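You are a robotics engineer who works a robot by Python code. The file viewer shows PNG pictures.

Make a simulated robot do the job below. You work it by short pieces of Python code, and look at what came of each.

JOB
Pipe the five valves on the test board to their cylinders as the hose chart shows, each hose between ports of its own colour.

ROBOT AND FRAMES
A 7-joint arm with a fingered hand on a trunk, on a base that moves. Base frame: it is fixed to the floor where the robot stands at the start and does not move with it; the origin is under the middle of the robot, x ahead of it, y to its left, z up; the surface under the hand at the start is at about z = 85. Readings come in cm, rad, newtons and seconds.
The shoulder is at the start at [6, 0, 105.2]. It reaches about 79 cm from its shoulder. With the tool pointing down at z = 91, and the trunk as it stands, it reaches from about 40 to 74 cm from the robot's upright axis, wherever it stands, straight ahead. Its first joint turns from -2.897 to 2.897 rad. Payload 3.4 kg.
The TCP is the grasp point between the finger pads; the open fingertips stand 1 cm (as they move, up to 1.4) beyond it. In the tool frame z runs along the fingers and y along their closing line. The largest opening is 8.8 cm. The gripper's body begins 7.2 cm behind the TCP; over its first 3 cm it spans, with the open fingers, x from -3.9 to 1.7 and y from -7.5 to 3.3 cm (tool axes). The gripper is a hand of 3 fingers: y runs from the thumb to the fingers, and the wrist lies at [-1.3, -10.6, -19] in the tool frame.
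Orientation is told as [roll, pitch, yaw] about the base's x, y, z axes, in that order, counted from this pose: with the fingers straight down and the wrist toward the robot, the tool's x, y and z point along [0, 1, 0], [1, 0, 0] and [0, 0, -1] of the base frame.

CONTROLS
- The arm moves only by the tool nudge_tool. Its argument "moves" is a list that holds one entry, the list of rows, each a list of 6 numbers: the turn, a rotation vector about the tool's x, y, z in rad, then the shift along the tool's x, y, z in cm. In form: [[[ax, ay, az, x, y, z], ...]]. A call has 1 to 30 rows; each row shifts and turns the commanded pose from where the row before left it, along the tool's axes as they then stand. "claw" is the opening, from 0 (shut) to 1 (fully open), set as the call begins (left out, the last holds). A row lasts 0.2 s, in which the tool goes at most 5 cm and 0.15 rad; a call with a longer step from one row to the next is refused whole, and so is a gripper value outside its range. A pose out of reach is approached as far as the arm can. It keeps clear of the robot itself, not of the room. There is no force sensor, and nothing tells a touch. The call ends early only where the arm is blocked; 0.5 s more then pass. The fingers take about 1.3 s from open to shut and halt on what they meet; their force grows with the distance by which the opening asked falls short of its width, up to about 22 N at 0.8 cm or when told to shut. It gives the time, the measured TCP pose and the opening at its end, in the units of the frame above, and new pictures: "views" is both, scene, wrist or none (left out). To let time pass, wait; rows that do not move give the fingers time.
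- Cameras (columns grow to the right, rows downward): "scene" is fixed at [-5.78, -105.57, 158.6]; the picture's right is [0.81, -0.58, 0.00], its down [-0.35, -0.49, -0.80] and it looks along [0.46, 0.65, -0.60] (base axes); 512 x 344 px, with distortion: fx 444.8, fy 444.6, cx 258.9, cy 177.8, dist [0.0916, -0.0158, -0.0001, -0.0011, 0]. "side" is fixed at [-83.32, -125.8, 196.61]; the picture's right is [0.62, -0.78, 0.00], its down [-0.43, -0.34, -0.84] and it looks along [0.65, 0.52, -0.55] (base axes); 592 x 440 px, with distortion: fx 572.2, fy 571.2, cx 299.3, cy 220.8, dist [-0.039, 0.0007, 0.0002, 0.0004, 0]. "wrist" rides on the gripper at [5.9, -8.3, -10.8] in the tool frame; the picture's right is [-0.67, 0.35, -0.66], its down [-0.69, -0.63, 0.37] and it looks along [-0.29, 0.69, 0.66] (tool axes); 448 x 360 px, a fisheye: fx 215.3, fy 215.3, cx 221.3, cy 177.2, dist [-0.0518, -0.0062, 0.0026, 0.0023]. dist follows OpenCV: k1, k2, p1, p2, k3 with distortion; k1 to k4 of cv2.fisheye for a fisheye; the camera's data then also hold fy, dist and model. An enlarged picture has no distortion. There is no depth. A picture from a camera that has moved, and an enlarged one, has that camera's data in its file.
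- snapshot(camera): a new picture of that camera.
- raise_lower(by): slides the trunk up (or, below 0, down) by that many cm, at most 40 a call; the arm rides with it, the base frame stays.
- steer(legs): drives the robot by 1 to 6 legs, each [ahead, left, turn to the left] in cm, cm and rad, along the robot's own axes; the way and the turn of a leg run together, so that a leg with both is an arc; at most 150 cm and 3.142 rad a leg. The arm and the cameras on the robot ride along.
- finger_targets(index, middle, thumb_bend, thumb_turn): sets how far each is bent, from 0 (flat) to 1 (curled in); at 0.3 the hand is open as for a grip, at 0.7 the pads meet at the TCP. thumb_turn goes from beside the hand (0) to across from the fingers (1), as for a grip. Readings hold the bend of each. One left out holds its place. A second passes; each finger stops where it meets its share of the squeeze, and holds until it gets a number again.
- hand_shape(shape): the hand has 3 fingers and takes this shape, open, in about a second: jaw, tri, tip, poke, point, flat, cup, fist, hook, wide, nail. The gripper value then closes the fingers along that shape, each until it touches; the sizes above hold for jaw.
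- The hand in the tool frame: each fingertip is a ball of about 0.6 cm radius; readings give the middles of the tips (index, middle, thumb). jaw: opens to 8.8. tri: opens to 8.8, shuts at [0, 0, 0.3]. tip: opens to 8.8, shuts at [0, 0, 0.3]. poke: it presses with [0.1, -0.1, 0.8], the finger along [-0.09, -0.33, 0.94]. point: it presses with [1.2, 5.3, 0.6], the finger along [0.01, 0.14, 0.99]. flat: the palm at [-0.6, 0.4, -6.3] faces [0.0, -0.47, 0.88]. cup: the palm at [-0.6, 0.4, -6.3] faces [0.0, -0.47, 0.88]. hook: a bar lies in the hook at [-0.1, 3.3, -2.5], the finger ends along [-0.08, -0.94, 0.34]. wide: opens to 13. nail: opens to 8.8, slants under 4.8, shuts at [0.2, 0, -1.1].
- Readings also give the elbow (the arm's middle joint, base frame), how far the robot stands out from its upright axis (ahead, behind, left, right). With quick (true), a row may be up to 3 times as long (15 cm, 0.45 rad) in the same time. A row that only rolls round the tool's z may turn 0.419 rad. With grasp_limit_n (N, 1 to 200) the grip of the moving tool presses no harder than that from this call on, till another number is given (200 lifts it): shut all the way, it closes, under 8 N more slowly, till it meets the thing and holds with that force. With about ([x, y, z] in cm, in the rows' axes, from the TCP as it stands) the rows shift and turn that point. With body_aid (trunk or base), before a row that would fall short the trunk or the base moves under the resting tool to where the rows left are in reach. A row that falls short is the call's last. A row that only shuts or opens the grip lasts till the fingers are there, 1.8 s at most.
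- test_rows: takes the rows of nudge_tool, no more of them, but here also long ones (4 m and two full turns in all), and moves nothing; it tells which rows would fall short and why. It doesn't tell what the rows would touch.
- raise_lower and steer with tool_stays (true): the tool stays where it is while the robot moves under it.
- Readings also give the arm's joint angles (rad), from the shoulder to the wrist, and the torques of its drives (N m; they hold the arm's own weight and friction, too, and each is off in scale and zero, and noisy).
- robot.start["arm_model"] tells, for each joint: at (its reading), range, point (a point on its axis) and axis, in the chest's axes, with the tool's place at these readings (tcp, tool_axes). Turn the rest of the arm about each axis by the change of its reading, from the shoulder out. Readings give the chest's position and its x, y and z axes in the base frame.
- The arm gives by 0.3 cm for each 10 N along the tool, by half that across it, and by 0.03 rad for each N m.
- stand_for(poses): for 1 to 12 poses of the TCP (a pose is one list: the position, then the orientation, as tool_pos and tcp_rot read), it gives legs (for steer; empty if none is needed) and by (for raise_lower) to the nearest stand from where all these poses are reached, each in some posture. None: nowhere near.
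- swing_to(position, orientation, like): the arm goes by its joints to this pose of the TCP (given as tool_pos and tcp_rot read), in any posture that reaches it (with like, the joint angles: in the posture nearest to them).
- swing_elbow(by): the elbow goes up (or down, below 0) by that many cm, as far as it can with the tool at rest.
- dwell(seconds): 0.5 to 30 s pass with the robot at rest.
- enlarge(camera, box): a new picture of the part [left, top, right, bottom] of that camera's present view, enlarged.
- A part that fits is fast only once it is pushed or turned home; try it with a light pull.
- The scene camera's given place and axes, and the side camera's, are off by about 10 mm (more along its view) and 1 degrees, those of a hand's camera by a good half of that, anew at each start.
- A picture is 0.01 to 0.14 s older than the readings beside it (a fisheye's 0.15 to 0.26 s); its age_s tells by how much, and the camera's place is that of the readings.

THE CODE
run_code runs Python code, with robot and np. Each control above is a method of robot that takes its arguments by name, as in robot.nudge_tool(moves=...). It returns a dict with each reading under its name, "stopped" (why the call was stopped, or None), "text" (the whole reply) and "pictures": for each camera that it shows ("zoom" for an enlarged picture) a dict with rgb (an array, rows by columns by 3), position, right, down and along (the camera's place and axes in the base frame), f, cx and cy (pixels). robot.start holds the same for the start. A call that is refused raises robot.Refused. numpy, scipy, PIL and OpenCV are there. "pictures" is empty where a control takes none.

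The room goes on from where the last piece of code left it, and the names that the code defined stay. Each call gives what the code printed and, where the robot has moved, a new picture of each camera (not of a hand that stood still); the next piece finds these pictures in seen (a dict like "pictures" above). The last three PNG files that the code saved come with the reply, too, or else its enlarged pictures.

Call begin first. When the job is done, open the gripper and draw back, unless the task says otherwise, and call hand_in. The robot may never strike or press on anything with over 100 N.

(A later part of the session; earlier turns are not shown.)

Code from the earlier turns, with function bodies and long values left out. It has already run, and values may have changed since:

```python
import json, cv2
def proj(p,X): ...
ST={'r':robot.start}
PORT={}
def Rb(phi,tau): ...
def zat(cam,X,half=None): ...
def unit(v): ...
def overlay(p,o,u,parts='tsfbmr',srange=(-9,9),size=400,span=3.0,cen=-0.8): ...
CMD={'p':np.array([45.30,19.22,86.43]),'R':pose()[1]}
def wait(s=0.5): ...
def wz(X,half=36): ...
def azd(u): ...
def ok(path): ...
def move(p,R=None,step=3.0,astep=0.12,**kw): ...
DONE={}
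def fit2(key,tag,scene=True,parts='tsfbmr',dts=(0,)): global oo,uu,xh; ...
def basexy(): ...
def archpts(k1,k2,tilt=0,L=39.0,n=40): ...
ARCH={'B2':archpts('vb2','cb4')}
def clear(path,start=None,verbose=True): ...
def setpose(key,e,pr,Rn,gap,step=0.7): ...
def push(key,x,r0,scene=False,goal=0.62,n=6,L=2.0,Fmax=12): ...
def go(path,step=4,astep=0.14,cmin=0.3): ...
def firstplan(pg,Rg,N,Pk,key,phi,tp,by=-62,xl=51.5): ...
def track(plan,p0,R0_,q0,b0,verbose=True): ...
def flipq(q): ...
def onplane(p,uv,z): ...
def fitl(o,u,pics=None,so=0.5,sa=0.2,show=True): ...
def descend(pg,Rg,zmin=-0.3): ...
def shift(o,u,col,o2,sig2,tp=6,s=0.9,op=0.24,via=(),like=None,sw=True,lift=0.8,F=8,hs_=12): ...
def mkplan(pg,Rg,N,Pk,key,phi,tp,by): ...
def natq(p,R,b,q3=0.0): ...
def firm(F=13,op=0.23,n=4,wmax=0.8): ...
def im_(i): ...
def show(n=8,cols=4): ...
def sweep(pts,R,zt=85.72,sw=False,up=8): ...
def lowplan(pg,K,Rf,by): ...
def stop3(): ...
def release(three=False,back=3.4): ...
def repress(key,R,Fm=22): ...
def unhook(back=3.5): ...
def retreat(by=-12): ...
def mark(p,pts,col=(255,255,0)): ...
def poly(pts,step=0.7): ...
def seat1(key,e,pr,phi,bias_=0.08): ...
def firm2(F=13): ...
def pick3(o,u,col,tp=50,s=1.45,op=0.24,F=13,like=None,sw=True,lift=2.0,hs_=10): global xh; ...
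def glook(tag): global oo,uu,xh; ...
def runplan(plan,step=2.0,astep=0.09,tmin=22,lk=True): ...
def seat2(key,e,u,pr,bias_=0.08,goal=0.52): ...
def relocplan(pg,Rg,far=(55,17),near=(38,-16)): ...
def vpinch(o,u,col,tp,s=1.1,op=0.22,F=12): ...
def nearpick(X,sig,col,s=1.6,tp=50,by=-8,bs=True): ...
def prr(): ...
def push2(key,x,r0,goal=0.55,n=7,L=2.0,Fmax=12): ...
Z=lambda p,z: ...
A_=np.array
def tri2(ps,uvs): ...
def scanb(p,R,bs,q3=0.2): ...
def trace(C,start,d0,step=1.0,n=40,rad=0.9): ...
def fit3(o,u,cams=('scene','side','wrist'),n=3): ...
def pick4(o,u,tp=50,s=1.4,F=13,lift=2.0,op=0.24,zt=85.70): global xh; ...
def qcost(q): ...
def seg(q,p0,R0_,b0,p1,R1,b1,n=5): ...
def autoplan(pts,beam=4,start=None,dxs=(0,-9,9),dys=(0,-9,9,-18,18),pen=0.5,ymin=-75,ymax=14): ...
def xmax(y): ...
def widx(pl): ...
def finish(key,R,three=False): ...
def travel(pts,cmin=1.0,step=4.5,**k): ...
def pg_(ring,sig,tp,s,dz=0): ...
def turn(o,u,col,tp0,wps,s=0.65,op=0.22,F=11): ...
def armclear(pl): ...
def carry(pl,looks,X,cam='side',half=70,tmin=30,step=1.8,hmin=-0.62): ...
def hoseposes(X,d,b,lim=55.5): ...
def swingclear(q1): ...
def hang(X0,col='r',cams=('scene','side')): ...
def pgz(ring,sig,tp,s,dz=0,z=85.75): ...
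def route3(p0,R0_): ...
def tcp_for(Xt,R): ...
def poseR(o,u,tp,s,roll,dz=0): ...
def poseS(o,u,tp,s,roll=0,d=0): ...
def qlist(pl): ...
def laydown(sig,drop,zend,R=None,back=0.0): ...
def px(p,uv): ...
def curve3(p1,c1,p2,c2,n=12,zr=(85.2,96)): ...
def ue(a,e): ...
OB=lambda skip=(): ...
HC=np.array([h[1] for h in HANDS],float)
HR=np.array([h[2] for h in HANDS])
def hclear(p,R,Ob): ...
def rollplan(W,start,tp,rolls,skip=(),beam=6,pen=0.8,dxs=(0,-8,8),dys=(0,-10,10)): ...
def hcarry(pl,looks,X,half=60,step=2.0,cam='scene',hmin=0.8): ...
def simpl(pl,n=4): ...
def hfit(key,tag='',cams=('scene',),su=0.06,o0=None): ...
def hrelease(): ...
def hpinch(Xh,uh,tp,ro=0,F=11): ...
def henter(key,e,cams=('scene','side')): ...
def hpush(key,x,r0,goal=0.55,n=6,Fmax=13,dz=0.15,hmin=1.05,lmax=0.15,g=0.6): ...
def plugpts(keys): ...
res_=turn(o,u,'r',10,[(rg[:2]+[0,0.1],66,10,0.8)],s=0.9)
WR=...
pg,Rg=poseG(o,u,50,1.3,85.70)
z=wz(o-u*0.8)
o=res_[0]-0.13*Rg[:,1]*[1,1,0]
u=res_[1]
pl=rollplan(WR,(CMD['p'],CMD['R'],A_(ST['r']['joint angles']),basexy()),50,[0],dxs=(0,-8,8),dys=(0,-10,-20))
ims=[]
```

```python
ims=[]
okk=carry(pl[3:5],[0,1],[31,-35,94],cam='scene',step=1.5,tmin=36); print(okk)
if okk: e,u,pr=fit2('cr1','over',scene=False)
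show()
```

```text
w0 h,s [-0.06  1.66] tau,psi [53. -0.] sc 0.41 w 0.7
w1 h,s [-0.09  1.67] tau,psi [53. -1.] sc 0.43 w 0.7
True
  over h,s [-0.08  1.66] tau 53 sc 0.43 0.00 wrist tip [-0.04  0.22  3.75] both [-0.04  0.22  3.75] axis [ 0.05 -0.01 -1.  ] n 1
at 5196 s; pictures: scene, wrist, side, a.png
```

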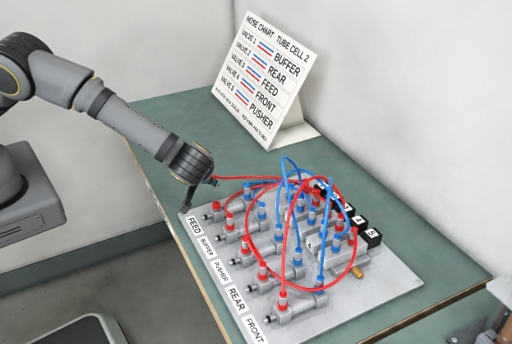

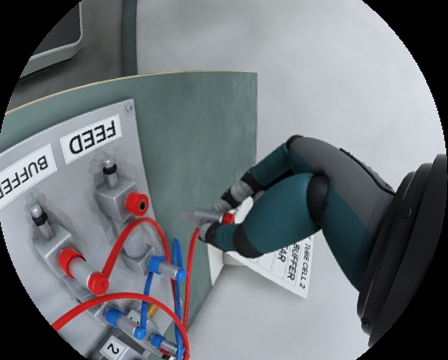

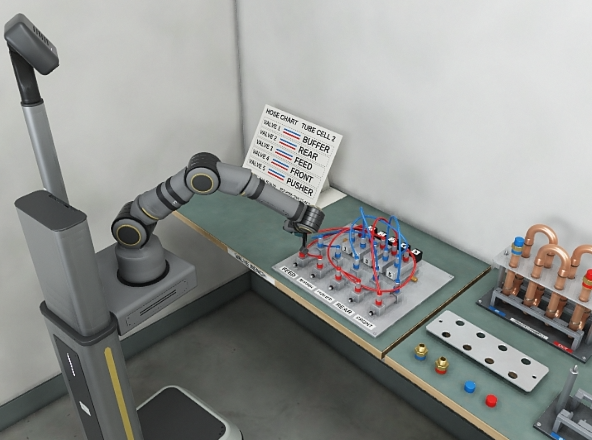

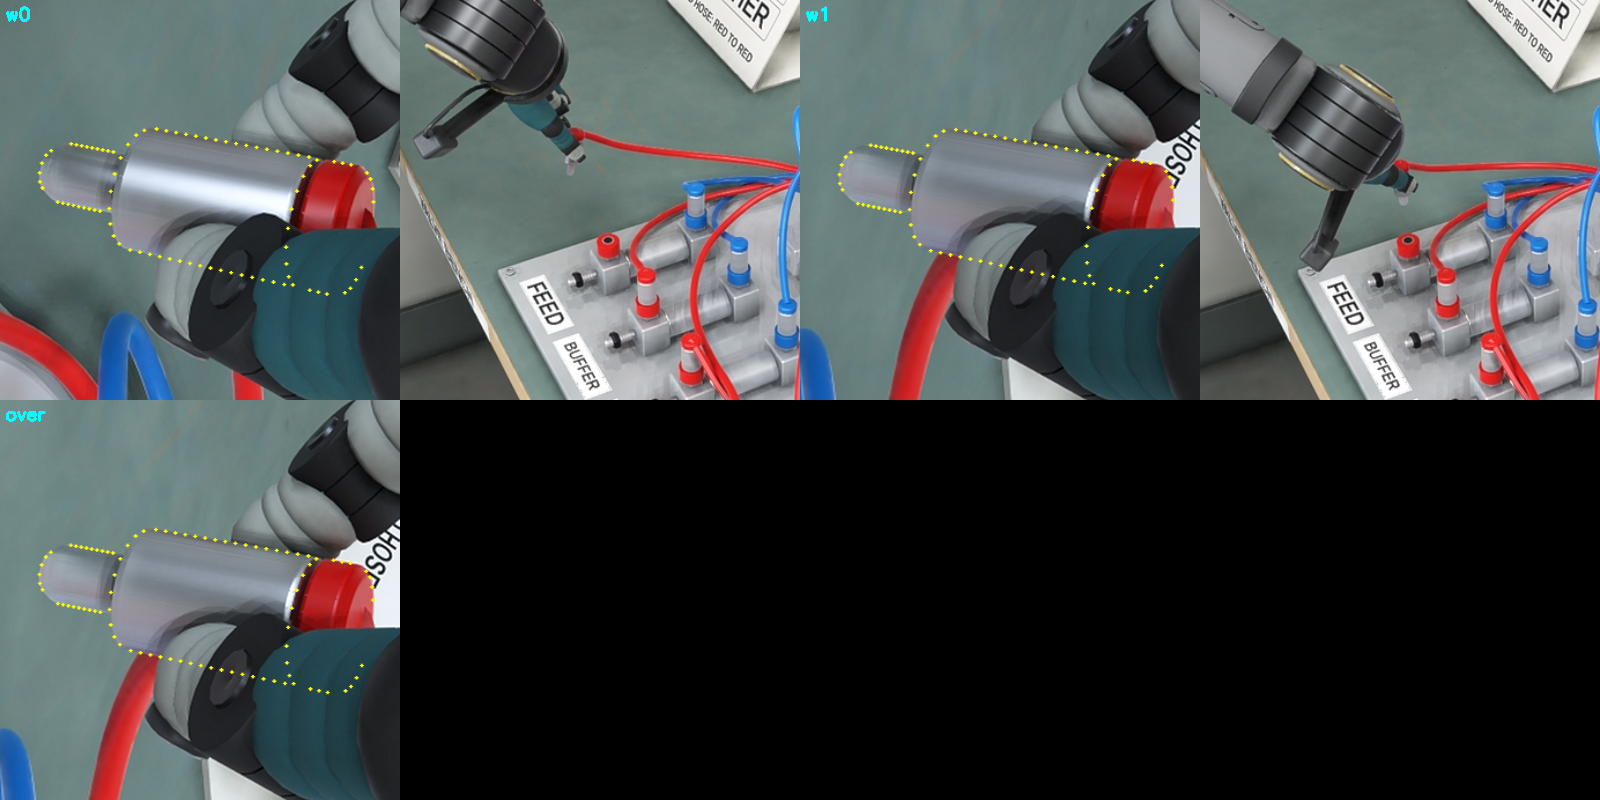

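```python
Ob=OB(('cr1',))
for phi in (-5,0,5,10,15):
    R=Rb(phi,52); p=PORT['cr1']+[0,0,2.2]-R@A_([0.05,-0.05,0.3]); print(phi,round(float(hclear(p,R,Ob)),2),ok([(p,R)]))
print(azd(CMD['R'][:,2]))
phi=5; ims=[]
setpose('cr1',e,pr,Rb(phi,52),1.8); e,u,pr=fit2('cr1','a',scene=False); ims.append(zat('scene',PORT['cr1']+[0,0,2],22)); ims.append(zat('side',PORT['cr1']+[0,0,2],18)); ims.append(zat('wrist',PORT['cr1']+[0,0,1],50) if False else ims[0]); show()
```

```text
-5 0.63 True
0 0.63 True
5 0.63 True
10 0.63 True
15 0.63 True
4.999999999999957
  a h,s [-0.07  1.66] tau 53 sc 0.45 0.00 wrist tip [-0.04  0.02  1.77] both [-0.04  0.02  1.77] axis [ 0.02 -0.01 -1.  ] n 1
at 5198 s; pictures: scene, wrist, side, a.png
```

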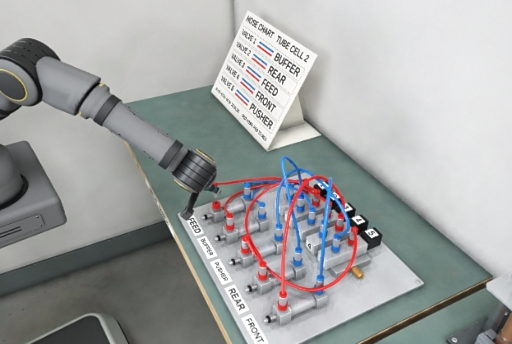

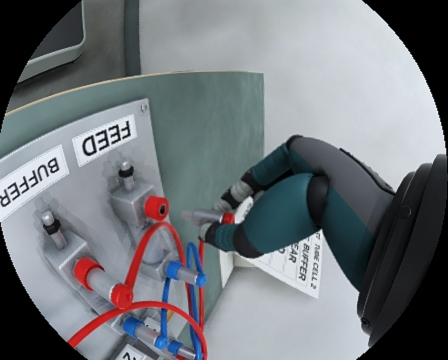

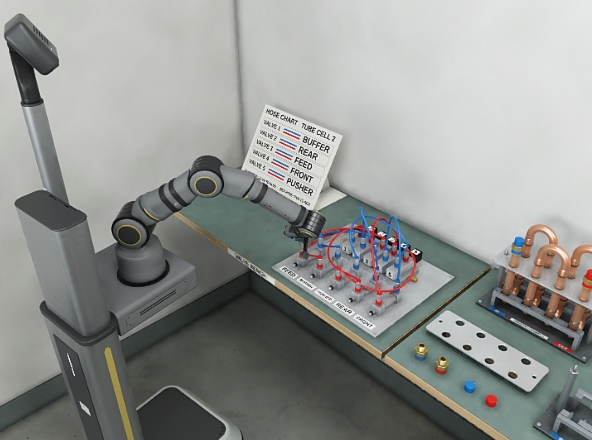

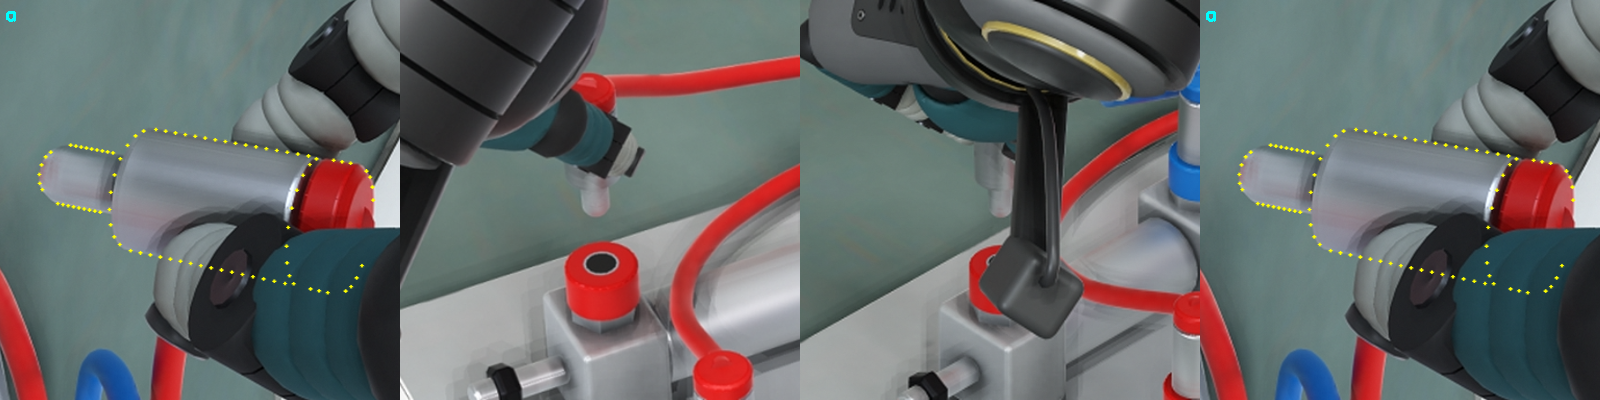

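```python
ims=[]
x=seat1('cr1',e,pr,phi); print(x)
ims.append(zat('scene',PORT['cr1']+[0,0,2],22)); show()
```

```text
b h,s [-0.06  1.65] tau 53 sc 0.46 0.00 wrist tip [0.04 0.04 0.84] both [0.04 0.04 0.84] axis [ 0.02 -0.   -1.  ] n 1
  enter [(-0.05, -0.4), (-0.2, 0.3), (-0.35, 1.4), (-0.5, 0.6)]
  cr1 gap 1.00 lean(deg) x -3.5 y -0.5 off [-0.03  0.09] score 0.38 n 0
  cr1 gap 0.86 lean(deg) x -2.4 y -0.3 off [-0.02  0.08] score 0.40 n 0
   F [-0.3 -2.4  5. ] 0.68 [ 0.94 -1.1 ]
  cr1 gap 0.72 lean(deg) x -2.1 y -0.1 off [-0.01  0.04] score 0.40 n 0
   F [-0.2 -2.5  5. ] 0.68 [ 0.94 -1.1 ]
  cr1 gap 0.59 lean(deg) x -1.6 y -0.3 off [-0.    0.05] score 0.40 n 0
   F [-0.1 -2.6  5.7] 0.68 [ 0.94 -1.1 ]
  cr1 gap 0.50 lean(deg) x -1.4 y -0.3 off [0.   0.02] score 0.38 n 0
   F [-1.3 -3.2  8.2] 0.68 [ 0.94 -1.1 ]
[ 0.5  -0.02 -0.    0.    0.02]
at 5208 s; pictures: scene, wrist, side, a.png
```

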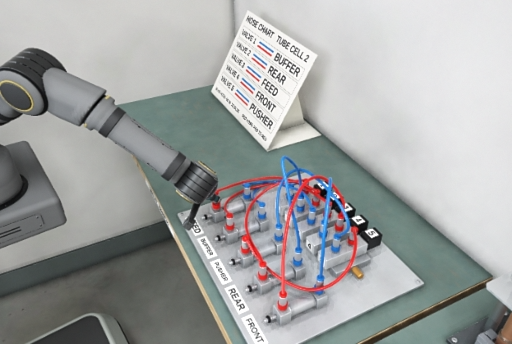

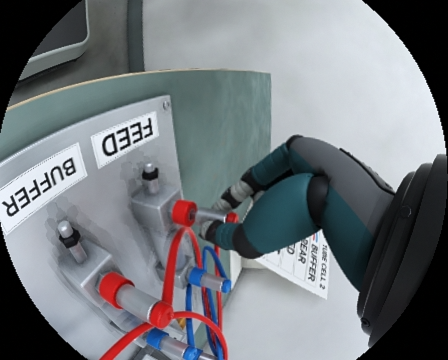

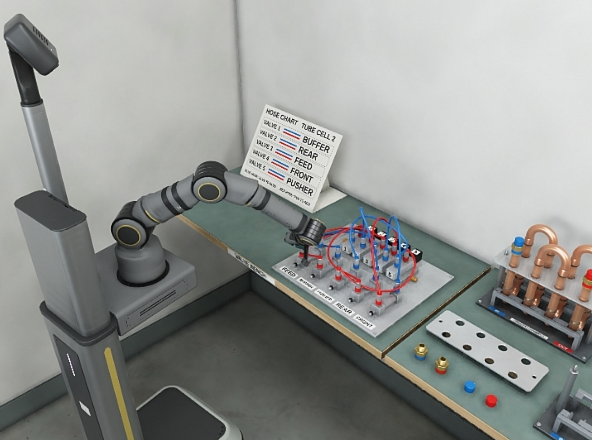

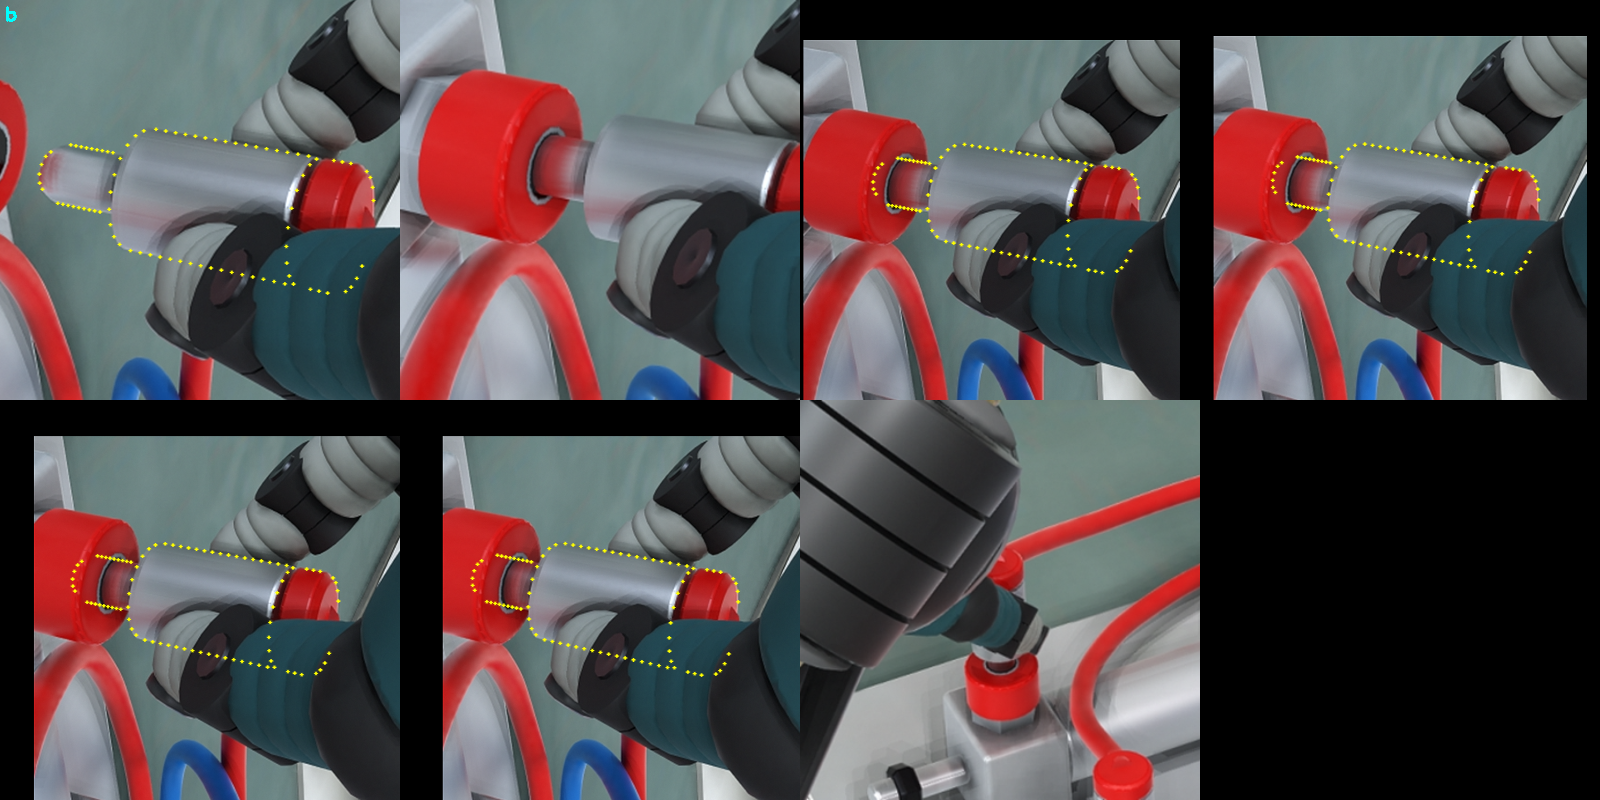

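```python
ims=[]
x=finish('cr1',Rb(phi,50)); print(x)
ims.append(zat('scene',PORT['cr1']+[0,0,1.5],16)); ims.append(zat('side',PORT['cr1']+[0,0,1.5],14)); show()
```

```text
cr1 gap 0.68 lean(deg) x 0.4 y 1.7 off [-0.06 -0.04] score 0.49 n 0
  cr1 gap 0.73 lean(deg) x -0.2 y 0.9 off [-0.06  0.  ] score 0.67 n 0
  press 0 over 0.19 F [ 1. -0. 13.] gap 0.27 lean 0.5 -2.1 [0.13, 0.72, 0.23]
  press 1 over 0.36 F [ 1. -0. 15.] gap 0.19 lean 0.8 0.0 [0.13, 0.72, 0.23]
  press 2 over 0.45 F [ 2.  0. 14.] gap 0.04 lean -0.2 -0.4 [0.13, 0.72, 0.23]
  press 3 over 0.52 F [ 3. -1. 21.] gap -0.15 lean -1.0 -0.6 [0.1, 0.67, 0.29]
  cr1 gap 0.10 lean(deg) x -0.2 y -0.1 off [-0.11  0.07] score 0.62 n 0
  cr1 gap 0.23 lean(deg) x -0.4 y -0.1 off [-0.11  0.05] score 0.61 n 0
[ 0.23 -0.01 -0.   -0.11  0.05]
at 5233 s; pictures: scene, wrist, side, a.png
```

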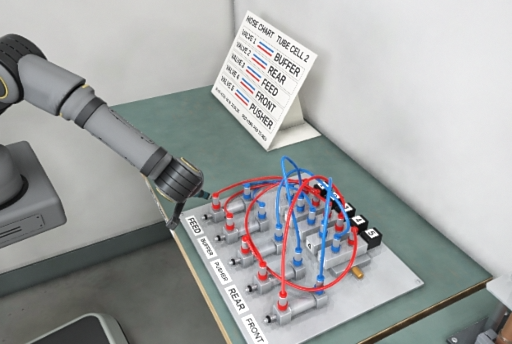

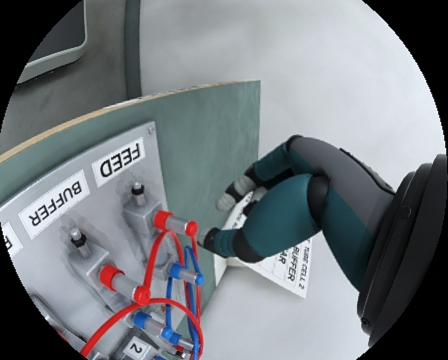

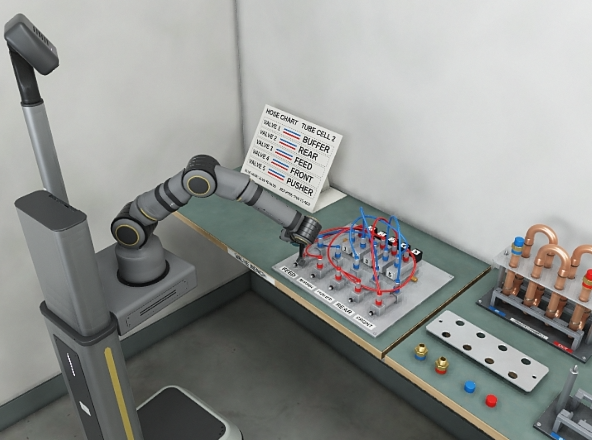

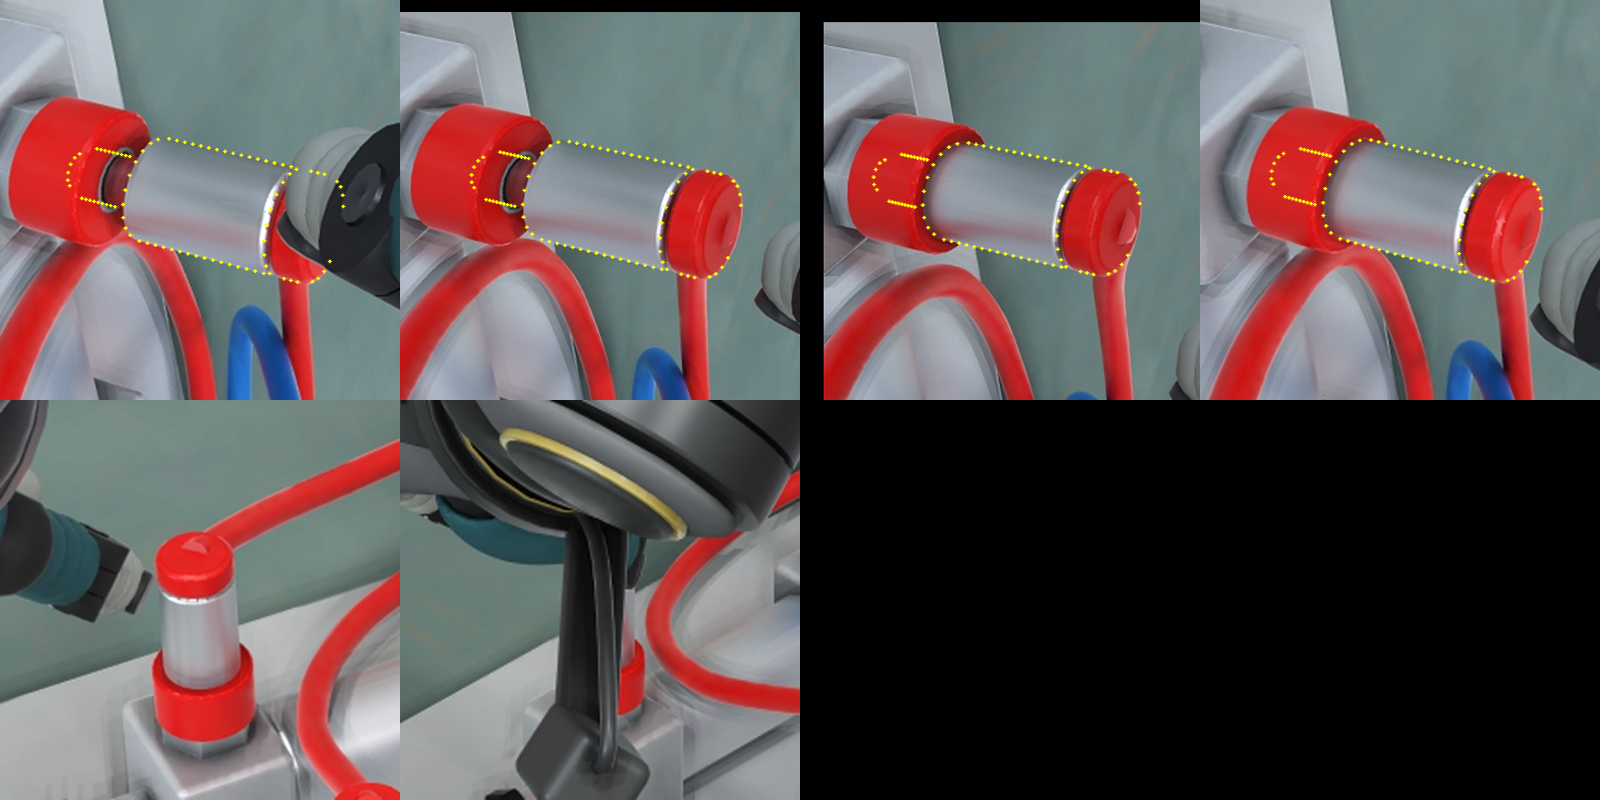

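```python
from scipy import ndimage as ndi
def relgap(p,key,rc=0.95,hc=1.2,size=400,rng=0.9,dbg=False):
    "height of the plug's shoulder over its own collar, both fitted in one picture"
    X0=PORT[key]; c=p['position']; v=c-X0; e1=unit(np.r_[v[:2],0]); e2=np.cross([0,0,1.],e1); ez=A_([0,0,1.])
    dist=np.linalg.norm(v); ppc=p['f']/dist
    im=p['rgb'].astype(np.float32); 
    chro=(im[...,0]-0.5*(im[...,1]+im[...,2])) if key[1]=='r' else (im[...,2]-im[...,0])
    chro=np.clip(chro/(im.sum(2)/3+25),0,0.9)
    def pts(spec):
        X=[];N=[]
        for kind,z,r,arr,sg in spec:
            for a in arr:
                if kind=='rim': d=np.cos(a)*e1+np.sin(a)*e2; X.append(X0+z*ez+r*d); N.append((X0+z*ez+r*(np.cos(a+.01)*e1+np.sin(a+.01)*e2),X0+(z+sg*0.1)*ez+r*d))
                else: d=sg*e2; X.append(X0+a*ez+r*d); N.append((X0+(a+.01)*ez+r*d,X0+a*ez+(r-0.1)*d))
        X=A_(X); N=A_(N); U=proj(p,X); Tn=proj(p,N[:,0])-U; In=proj(p,N[:,1])-U; n=np.c_[-Tn[:,1],Tn[:,0]]; n/=np.linalg.norm(n,axis=1,keepdims=True); n*=np.sign((n*In).sum(1))[:,None]
        return X,n
    near=np.linspace(-1.15,1.15,15); far=np.pi+np.linspace(-1.1,1.1,13)
    Xc,nc=pts([('rim',-hc,rc,near,1),('side',0,rc,np.linspace(-hc+.15,-.1,6),1),('side',0,rc,np.linspace(-hc+.15,-.1,6),-1)])
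    Xp,npn=pts([('rim',2.17,0.7,near,1),('rim',2.68,0.64,far,-1),('side',0,0.71,np.linspace(2.25,2.55,3),1),('side',0,0.71,np.linspace(2.25,2.55,3),-1),('rim',0.0,0.7,near,-1)])
    def search(X,n,a0,b0,r,sig):
        g=ndi.gaussian_filter(chro,max(0.7,sig*ppc)); gy,gx=np.gradient(g); best=(-9,0,0); st=max(sig*0.5,0.01)
        A,B=np.meshgrid(a0+np.arange(-r[0],r[0]+1e-6,st),b0+np.arange(-r[1],r[1]+1e-6,st)); A=A.ravel(); B=B.ravel()
        U0=proj(p,X); Ua=(proj(p,X+0.1*e2)-U0)*10; Ub=(proj(p,X+0.1*ez)-U0)*10
        U=U0[None]+A[:,None,None]*Ua[None]+B[:,None,None]*Ub[None]
        G=ndi.map_coordinates(gx,[U[...,1],U[...,0]],order=1)*n[:,0]+ndi.map_coordinates(gy,[U[...,1],U[...,0]],order=1)*n[:,1]
        S=np.sqrt(np.clip(G*max(0.7,sig*ppc),0,None)).mean(1); k=S.argmax(); return A[k],B[k],S[k]
    a,b,s=search(np.r_[Xc,Xp],np.r_[nc,npn],0,0,(rng,rng),0.1)
    ac,bc,sc=search(Xc,nc,a,b,(0.15,0.4),0.05); ac,bc,sc=search(Xc,nc,ac,bc,(0.06,0.06),0.02)
    ap,bp,sp=search(Xp,npn,a,b,(0.15,0.7),0.05); ap,bp,sp=search(Xp,npn,ap,bp,(0.06,0.06),0.02)
    uu_=proj(p,X0+0.9*ez+a*e2+b*ez); s_=size/(6.0*ppc); M=np.array([[s_,0,size/2-s_*uu_[0]],[0,s_,size/2-s_*uu_[1]]]); out=cv2.warpAffine(p['rgb'],M,(size,size),flags=cv2.INTER_CUBIC)
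    for X,col in ((Xc+ac*e2+bc*ez,(0,255,0)),(Xp+ap*e2+bp*ez,(255,255,0))):
        for q_ in (proj(p,X)-uu_)*s_+size/2: cv2.circle(out,(int(round(q_[0]*16)),int(round(q_[1]*16))),16,col,-1,cv2.LINE_AA,4)
    cv2.putText(out,'%s %.2f'%(key,bp-bc),(5,22),0,0.7,(255,255,0),2)
    print(key,'gap %.2f lat %.2f sc %.2f %.2f'%(bp-bc,ap-ac,sc,sp),'shift %.2f %.2f'%(ac,bc)); return bp-bc,out
ims=[]
for k in ['cr1','cr2','cb1','cb2']:
    g,im=relgap(wz(PORT[k]+[0,0,0.8],40),k); ims.append(im)
for k in ['cr1','cr2','cb1','cb2']:
    g,im=relgap(zat('scene',PORT[k]+[0,0,0.8],24),k); ims.append(im)
show()
```

```text
cr1 gap -0.07 lat -0.01 sc 0.46 0.45 shift -0.16 0.10
cr2 gap -0.03 lat -0.01 sc 0.44 0.29 shift -0.11 0.02
cb1 gap -0.06 lat 0.03 sc 0.38 0.37 shift -0.11 0.09
cb2 gap -0.08 lat 0.00 sc 0.39 0.34 shift -0.07 0.05
cr1 gap -0.06 lat -0.01 sc 0.44 0.40 shift 0.00 0.05
cr2 gap -0.04 lat 0.02 sc 0.44 0.39 shift -0.01 0.07
cb1 gap -0.09 lat 0.02 sc 0.41 0.38 shift 0.00 0.04
cb2 gap -0.09 lat 0.00 sc 0.40 0.39 shift 0.00 0.04
at 5233 s; pictures: a.png
```

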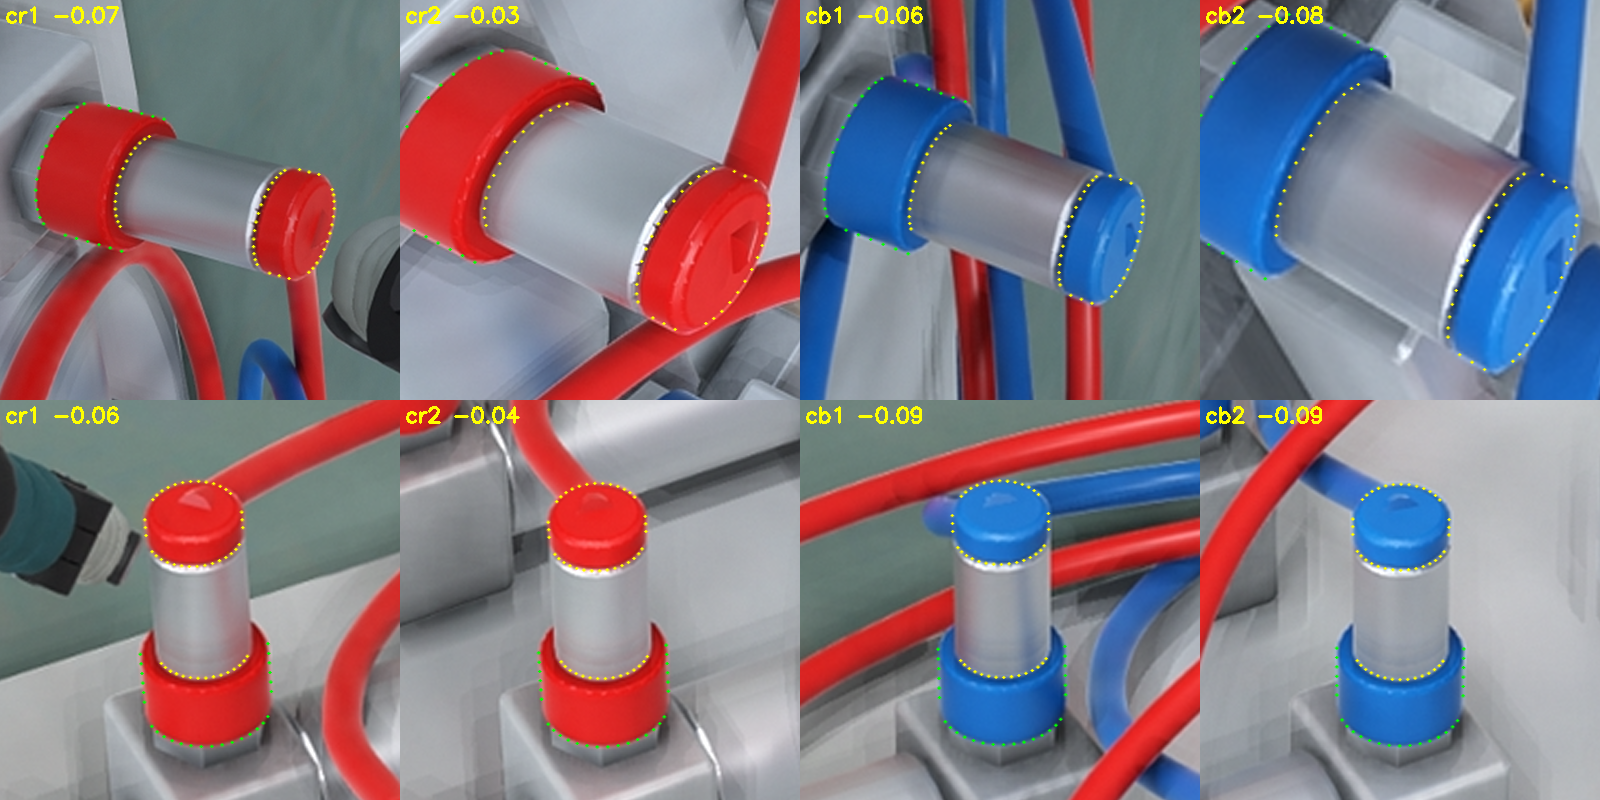

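```python
DONE['cr1']=0.0
move(CMD['p']+[-3,2,5],step=2); move(CMD['p']+[-2,8,6],step=3); wait()
ims=[]; GS={}
for k in ['cr%d'%i for i in range(1,6)]+['cb%d'%i for i in range(1,6)]:
    GS[k],im=relgap(zat('scene',PORT[k]+[0,0,0.8],22),k,rng=0.4); ims.append(im)
Image_=__import__('PIL.Image').Image
def sheet(L,n,name,s=320):
    L=[cv2.resize(a if isinstance(a,np.ndarray) else a['rgb'],(s,s),interpolation=cv2.INTER_AREA) for a in L]; L+= [np.zeros((s,s,3),np.uint8)]*(-len(L)%n)
    Image_.fromarray(np.vstack([np.hstack(L[i:i+n]) for i in range(0,len(L),n)])).save(name)
sheet(ims,5,'cyl.png'); ims=[]
for k in ['vr%d'%i for i in range(1,6)]+['vb%d'%i for i in range(1,6)]:
    GS[k],im=relgap(zat('scene',PORT[k]+[0,0,0.8],22),k,rng=0.4); ims.append(im)
sheet(ims,5,'val.png')
```

```text
cr1 gap -0.08 lat -0.01 sc 0.43 0.40 shift 0.01 0.06
cr2 gap -0.05 lat 0.01 sc 0.43 0.38 shift -0.00 0.06
cr3 gap -0.07 lat -0.01 sc 0.37 0.33 shift 0.01 0.07
cr4 gap -0.00 lat -0.01 sc 0.44 0.36 shift -0.01 0.07
cr5 gap -0.08 lat 0.01 sc 0.45 0.40 shift -0.00 0.05
cb1 gap -0.09 lat 0.02 sc 0.42 0.38 shift 0.01 0.04
cb2 gap -0.09 lat 0.00 sc 0.40 0.39 shift 0.01 0.05
cb3 gap -0.07 lat -0.02 sc 0.40 0.37 shift 0.01 0.06
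cb4 gap 0.02 lat 0.03 sc 0.40 0.36 shift -0.00 0.05
cb5 gap -0.01 lat 0.04 sc 0.31 0.28 shift 0.01 0.05
vr1 gap -0.21 lat -0.20 sc 0.12 0.27 shift 0.20 0.19
vr2 gap -0.06 lat 0.03 sc 0.42 0.27 shift 0.01 0.07
vr3 gap -0.09 lat 0.01 sc 0.31 0.19 shift -0.00 0.08
vr4 gap -0.03 lat 0.03 sc 0.37 0.35 shift -0.00 0.05
vr5 gap -0.01 lat 0.01 sc 0.34 0.31 shift 0.01 0.05
vb1 gap -0.05 lat 0.05 sc 0.32 0.23 shift 0.02 0.08
vb2 gap 0.05 lat -0.06 sc 0.40 0.28 shift -0.00 0.09
vb3 gap -0.09 lat 0.06 sc 0.40 0.37 shift 0.01 0.08
vb4 gap -0.02 lat 0.02 sc 0.33 0.22 shift -0.00 0.08
vb5 gap -0.10 lat 0.01 sc 0.41 0.39 shift -0.00 0.10
at 5236 s; pictures: scene, wrist, side, cyl.png, val.png
```

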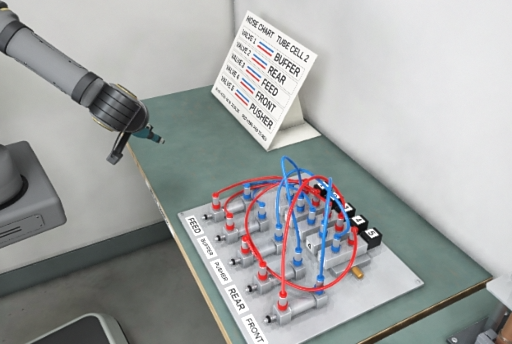

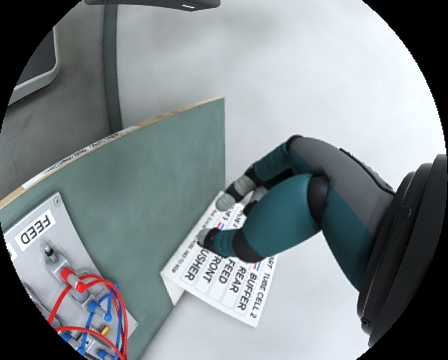

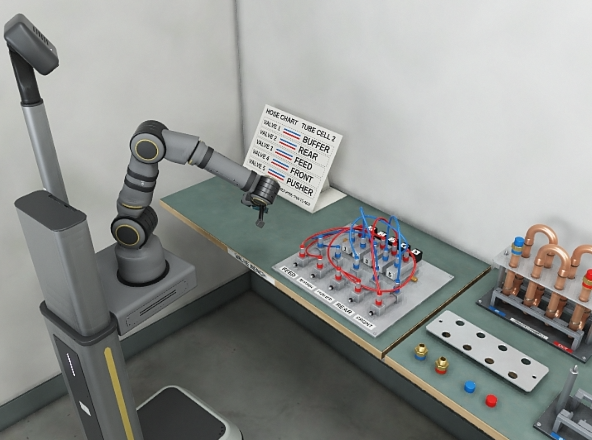

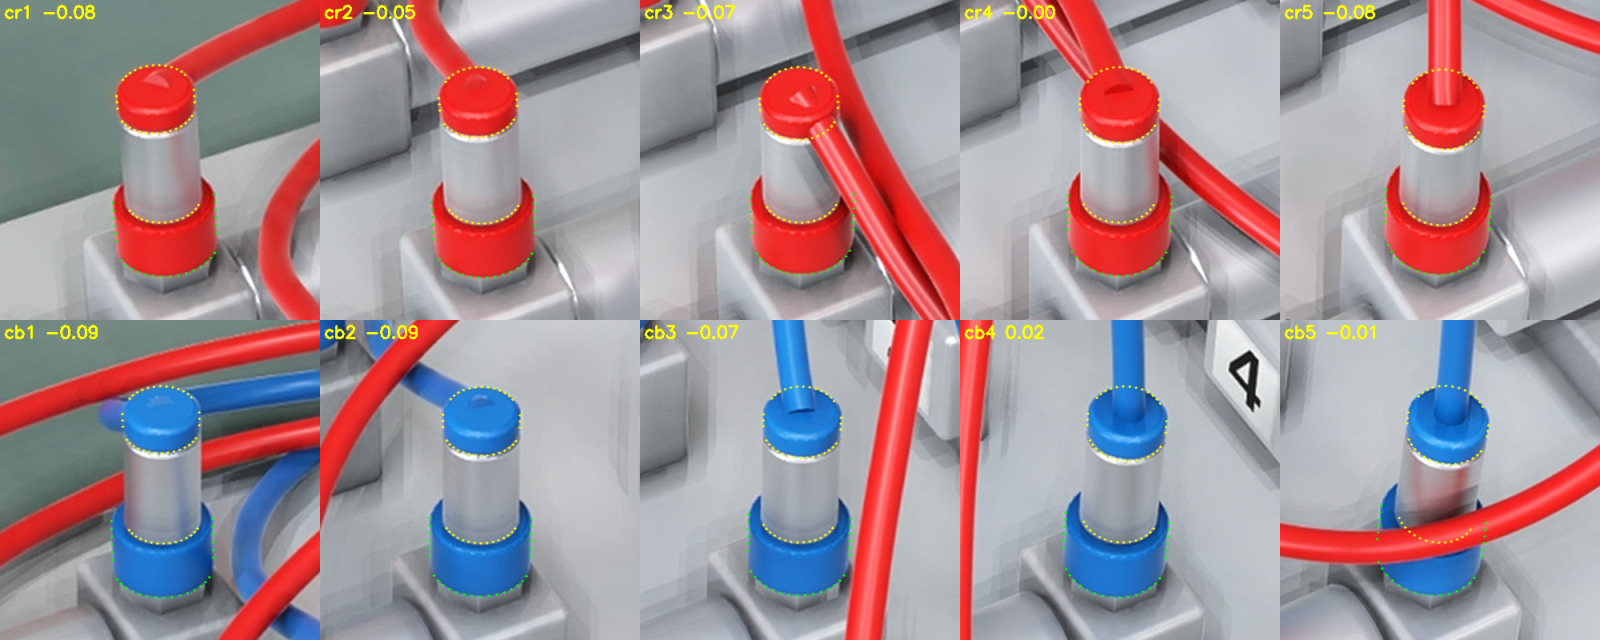

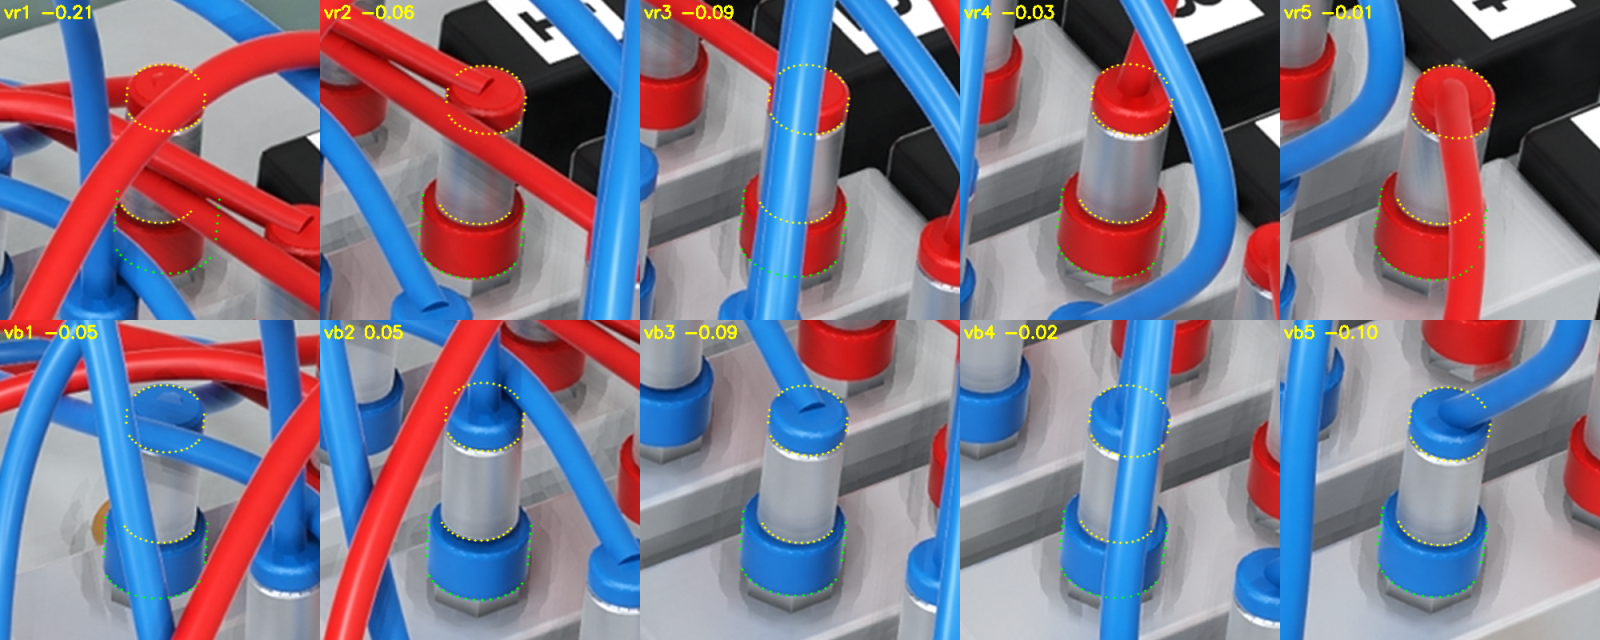

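```python
def big(cam,X,half):
    return zat(cam,A_(X,float),half)
def drawarch(p,keys=None,s=2):
    im=cv2.resize(p['rgb'],None,fx=s,fy=s,interpolation=cv2.INTER_CUBIC)
    for k,Aa in ARCH.items():
        if k in ('chart','sol','cu','wall','plugs') or (keys and k not in keys): continue
        U=proj(p,Aa)*s+(s-1)/2
        for q_ in U: cv2.circle(im,(int(q_[0]),int(q_[1])),2,(255,255,0),-1)
        cv2.putText(im,k,tuple(U[len(U)//2].astype(int)),0,0.6,(0,0,0),2)
    return im
zs=big('scene',[39,-53,96],85); zd=big('side',[39,-53,96],62); print(zs['rgb'].shape,zd['rgb'].shape,{k:len(v) for k,v in ARCH.items()})
s_=800/zs['rgb'].shape[0]
Image_.fromarray(np.hstack([cv2.resize(drawarch(zs),(800,800),interpolation=cv2.INTER_AREA),cv2.resize(drawarch(zd),(800,800),interpolation=cv2.INTER_AREA)])).save('a.png')
print(HC.round(1).tolist(),HR.round(1).tolist())
```

```text
(346, 512, 3) (444, 592, 3) {'B2': 48, 'V1': 54, 'B5': 49, 'B4': 50, 'chart': 930, 'sol': 105, 'cu': 283, 'wall': 987, 'R3': 57, 'R2': 54, 'R1': 53, 'plugs': 348, 'B3': 46}
[[5.9, -8.3, -10.8], [4.5, -8.8, -13.5], [2.5, -9.0, -16.0], [-1.3, -10.6, -19.0], [-1.2, -6.5, -14.0], [-1.1, -3.5, -10.0], [-1.1, 0.3, -8.5], [-0.3, 3.4, -6.5], [0.0, 4.2, -3.5], [0.0, 2.6, -1.3], [0.0, -4.2, -6.0], [0.0, -3.4, -3.0], [0.0, 0.0, 0.0]] [2.3, 1.3, 1.5, 4.8, 3.8, 3.2, 2.9, 1.6, 1.1, 0.8, 1.6, 1.0, 1.6]
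at 5236 s; pictures: a.png
```

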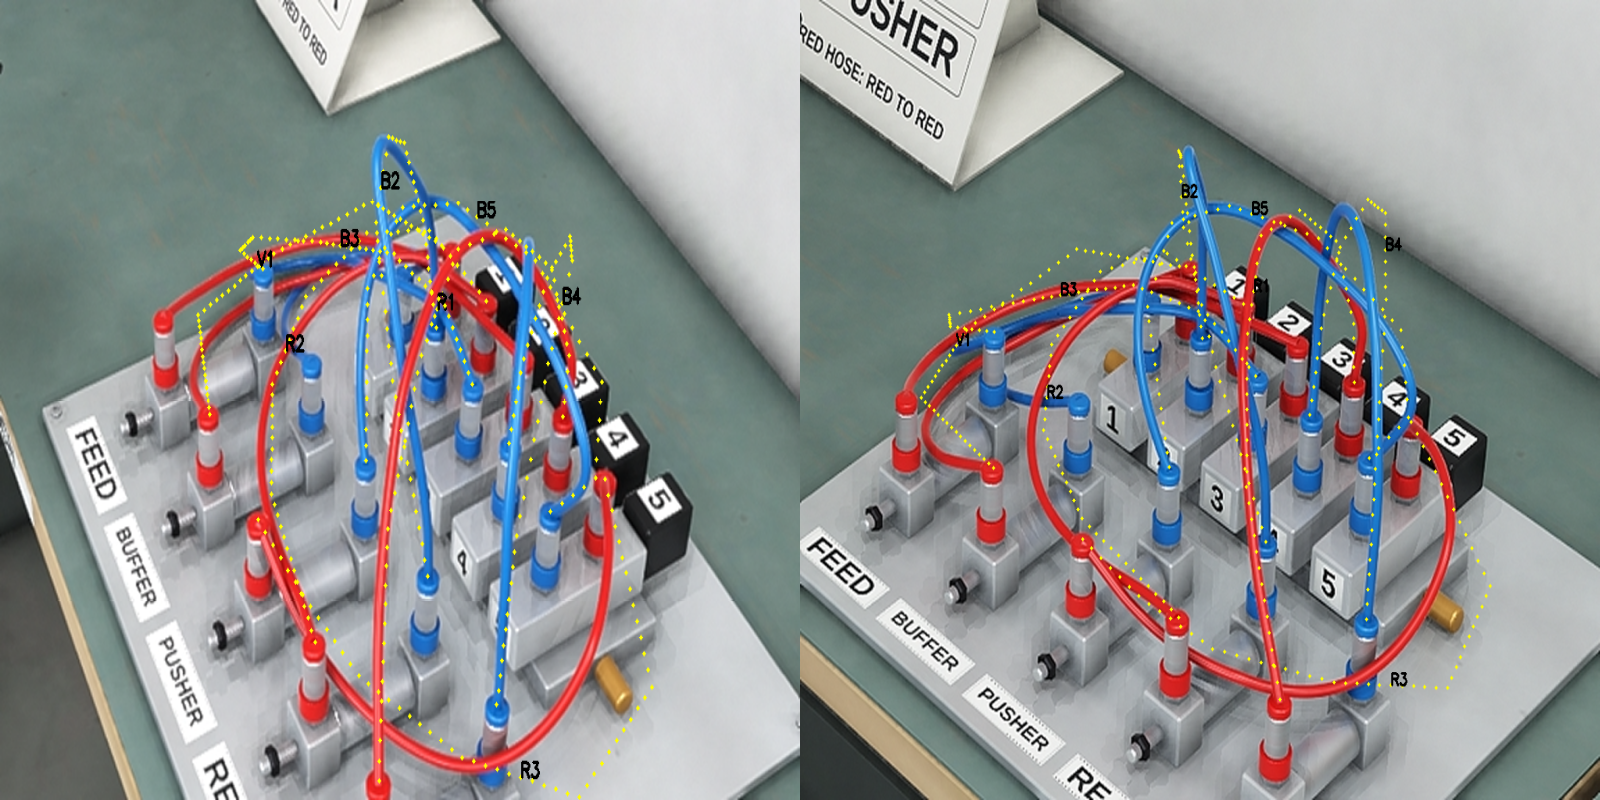

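```python
GD={}; ims=[]
for k in ['cr%d'%i for i in range(1,6)]+['cb%d'%i for i in range(1,6)]+['vr%d'%i for i in range(1,6)]+['vb%d'%i for i in range(1,6)]:
    GD[k],im=relgap(zat('side',PORT[k]+[0,0,0.8],24),k,rng=0.4); ims.append(im)
sheet(ims,5,'side20.png',s=300)
L=[]
for k in ['vb2','vb3','cb4','cb3','cr4','cr5','vr4','vr2']:
    zz=[zat('scene',PORT[k]+[0,0,0.3],22) for _ in range(3)]; p=zz[0]; im=np.mean([z_['rgb'] for z_ in zz],0).astype(np.uint8)
    ppc=p['f']/np.linalg.norm(p['position']-PORT[k]); uu_=proj(p,PORT[k]+[0,0,0.1]); s_=400/(3.2*ppc)
    out=cv2.warpAffine(im,np.array([[s_,0,200-s_*uu_[0]],[0,s_,200-s_*uu_[1]]]),(400,400),flags=cv2.INTER_CUBIC); cv2.putText(out,k,(5,22),0,0.7,(255,255,0),2); L.append(out)
sheet(L,4,'cmp.png',s=400)
```

```text
cr1 gap -0.07 lat 0.00 sc 0.46 0.40 shift -0.00 0.04
cr2 gap -0.04 lat 0.01 sc 0.45 0.42 shift -0.00 0.04
cr3 gap -0.08 lat 0.01 sc 0.44 0.39 shift -0.01 0.06
cr4 gap -0.04 lat -0.02 sc 0.44 0.40 shift -0.00 0.06
cr5 gap -0.09 lat 0.01 sc 0.44 0.34 shift -0.00 0.04
cb1 gap -0.08 lat 0.02 sc 0.40 0.36 shift -0.00 0.04
cb2 gap -0.09 lat 0.00 sc 0.41 0.41 shift -0.00 0.04
cb3 gap -0.08 lat -0.02 sc 0.41 0.38 shift -0.00 0.04
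cb4 gap 0.02 lat 0.03 sc 0.33 0.24 shift -0.00 0.05
cb5 gap -0.02 lat 0.03 sc 0.33 0.28 shift 0.01 0.04
vr1 gap -0.10 lat -0.10 sc 0.19 0.18 shift 0.02 0.04
vr2 gap -0.11 lat 0.00 sc 0.28 0.15 shift -0.02 0.05
vr3 gap -0.09 lat 0.03 sc 0.37 0.39 shift -0.03 0.06
vr4 gap -0.06 lat 0.03 sc 0.41 0.38 shift -0.01 0.06
vr5 gap -0.04 lat 0.05 sc 0.44 0.28 shift -0.01 0.05
vb1 gap -0.05 lat 0.09 sc 0.35 0.27 shift -0.01 0.06
vb2 gap 0.05 lat -0.04 sc 0.42 0.39 shift -0.02 0.06
vb3 gap -0.08 lat 0.10 sc 0.24 0.22 shift -0.03 0.08
vb4 gap -0.04 lat 0.01 sc 0.41 0.38 shift -0.01 0.06
vb5 gap -0.07 lat -0.04 sc 0.31 0.29 shift 0.04 0.05
at 5236 s; pictures: side20.png, cmp.png
```

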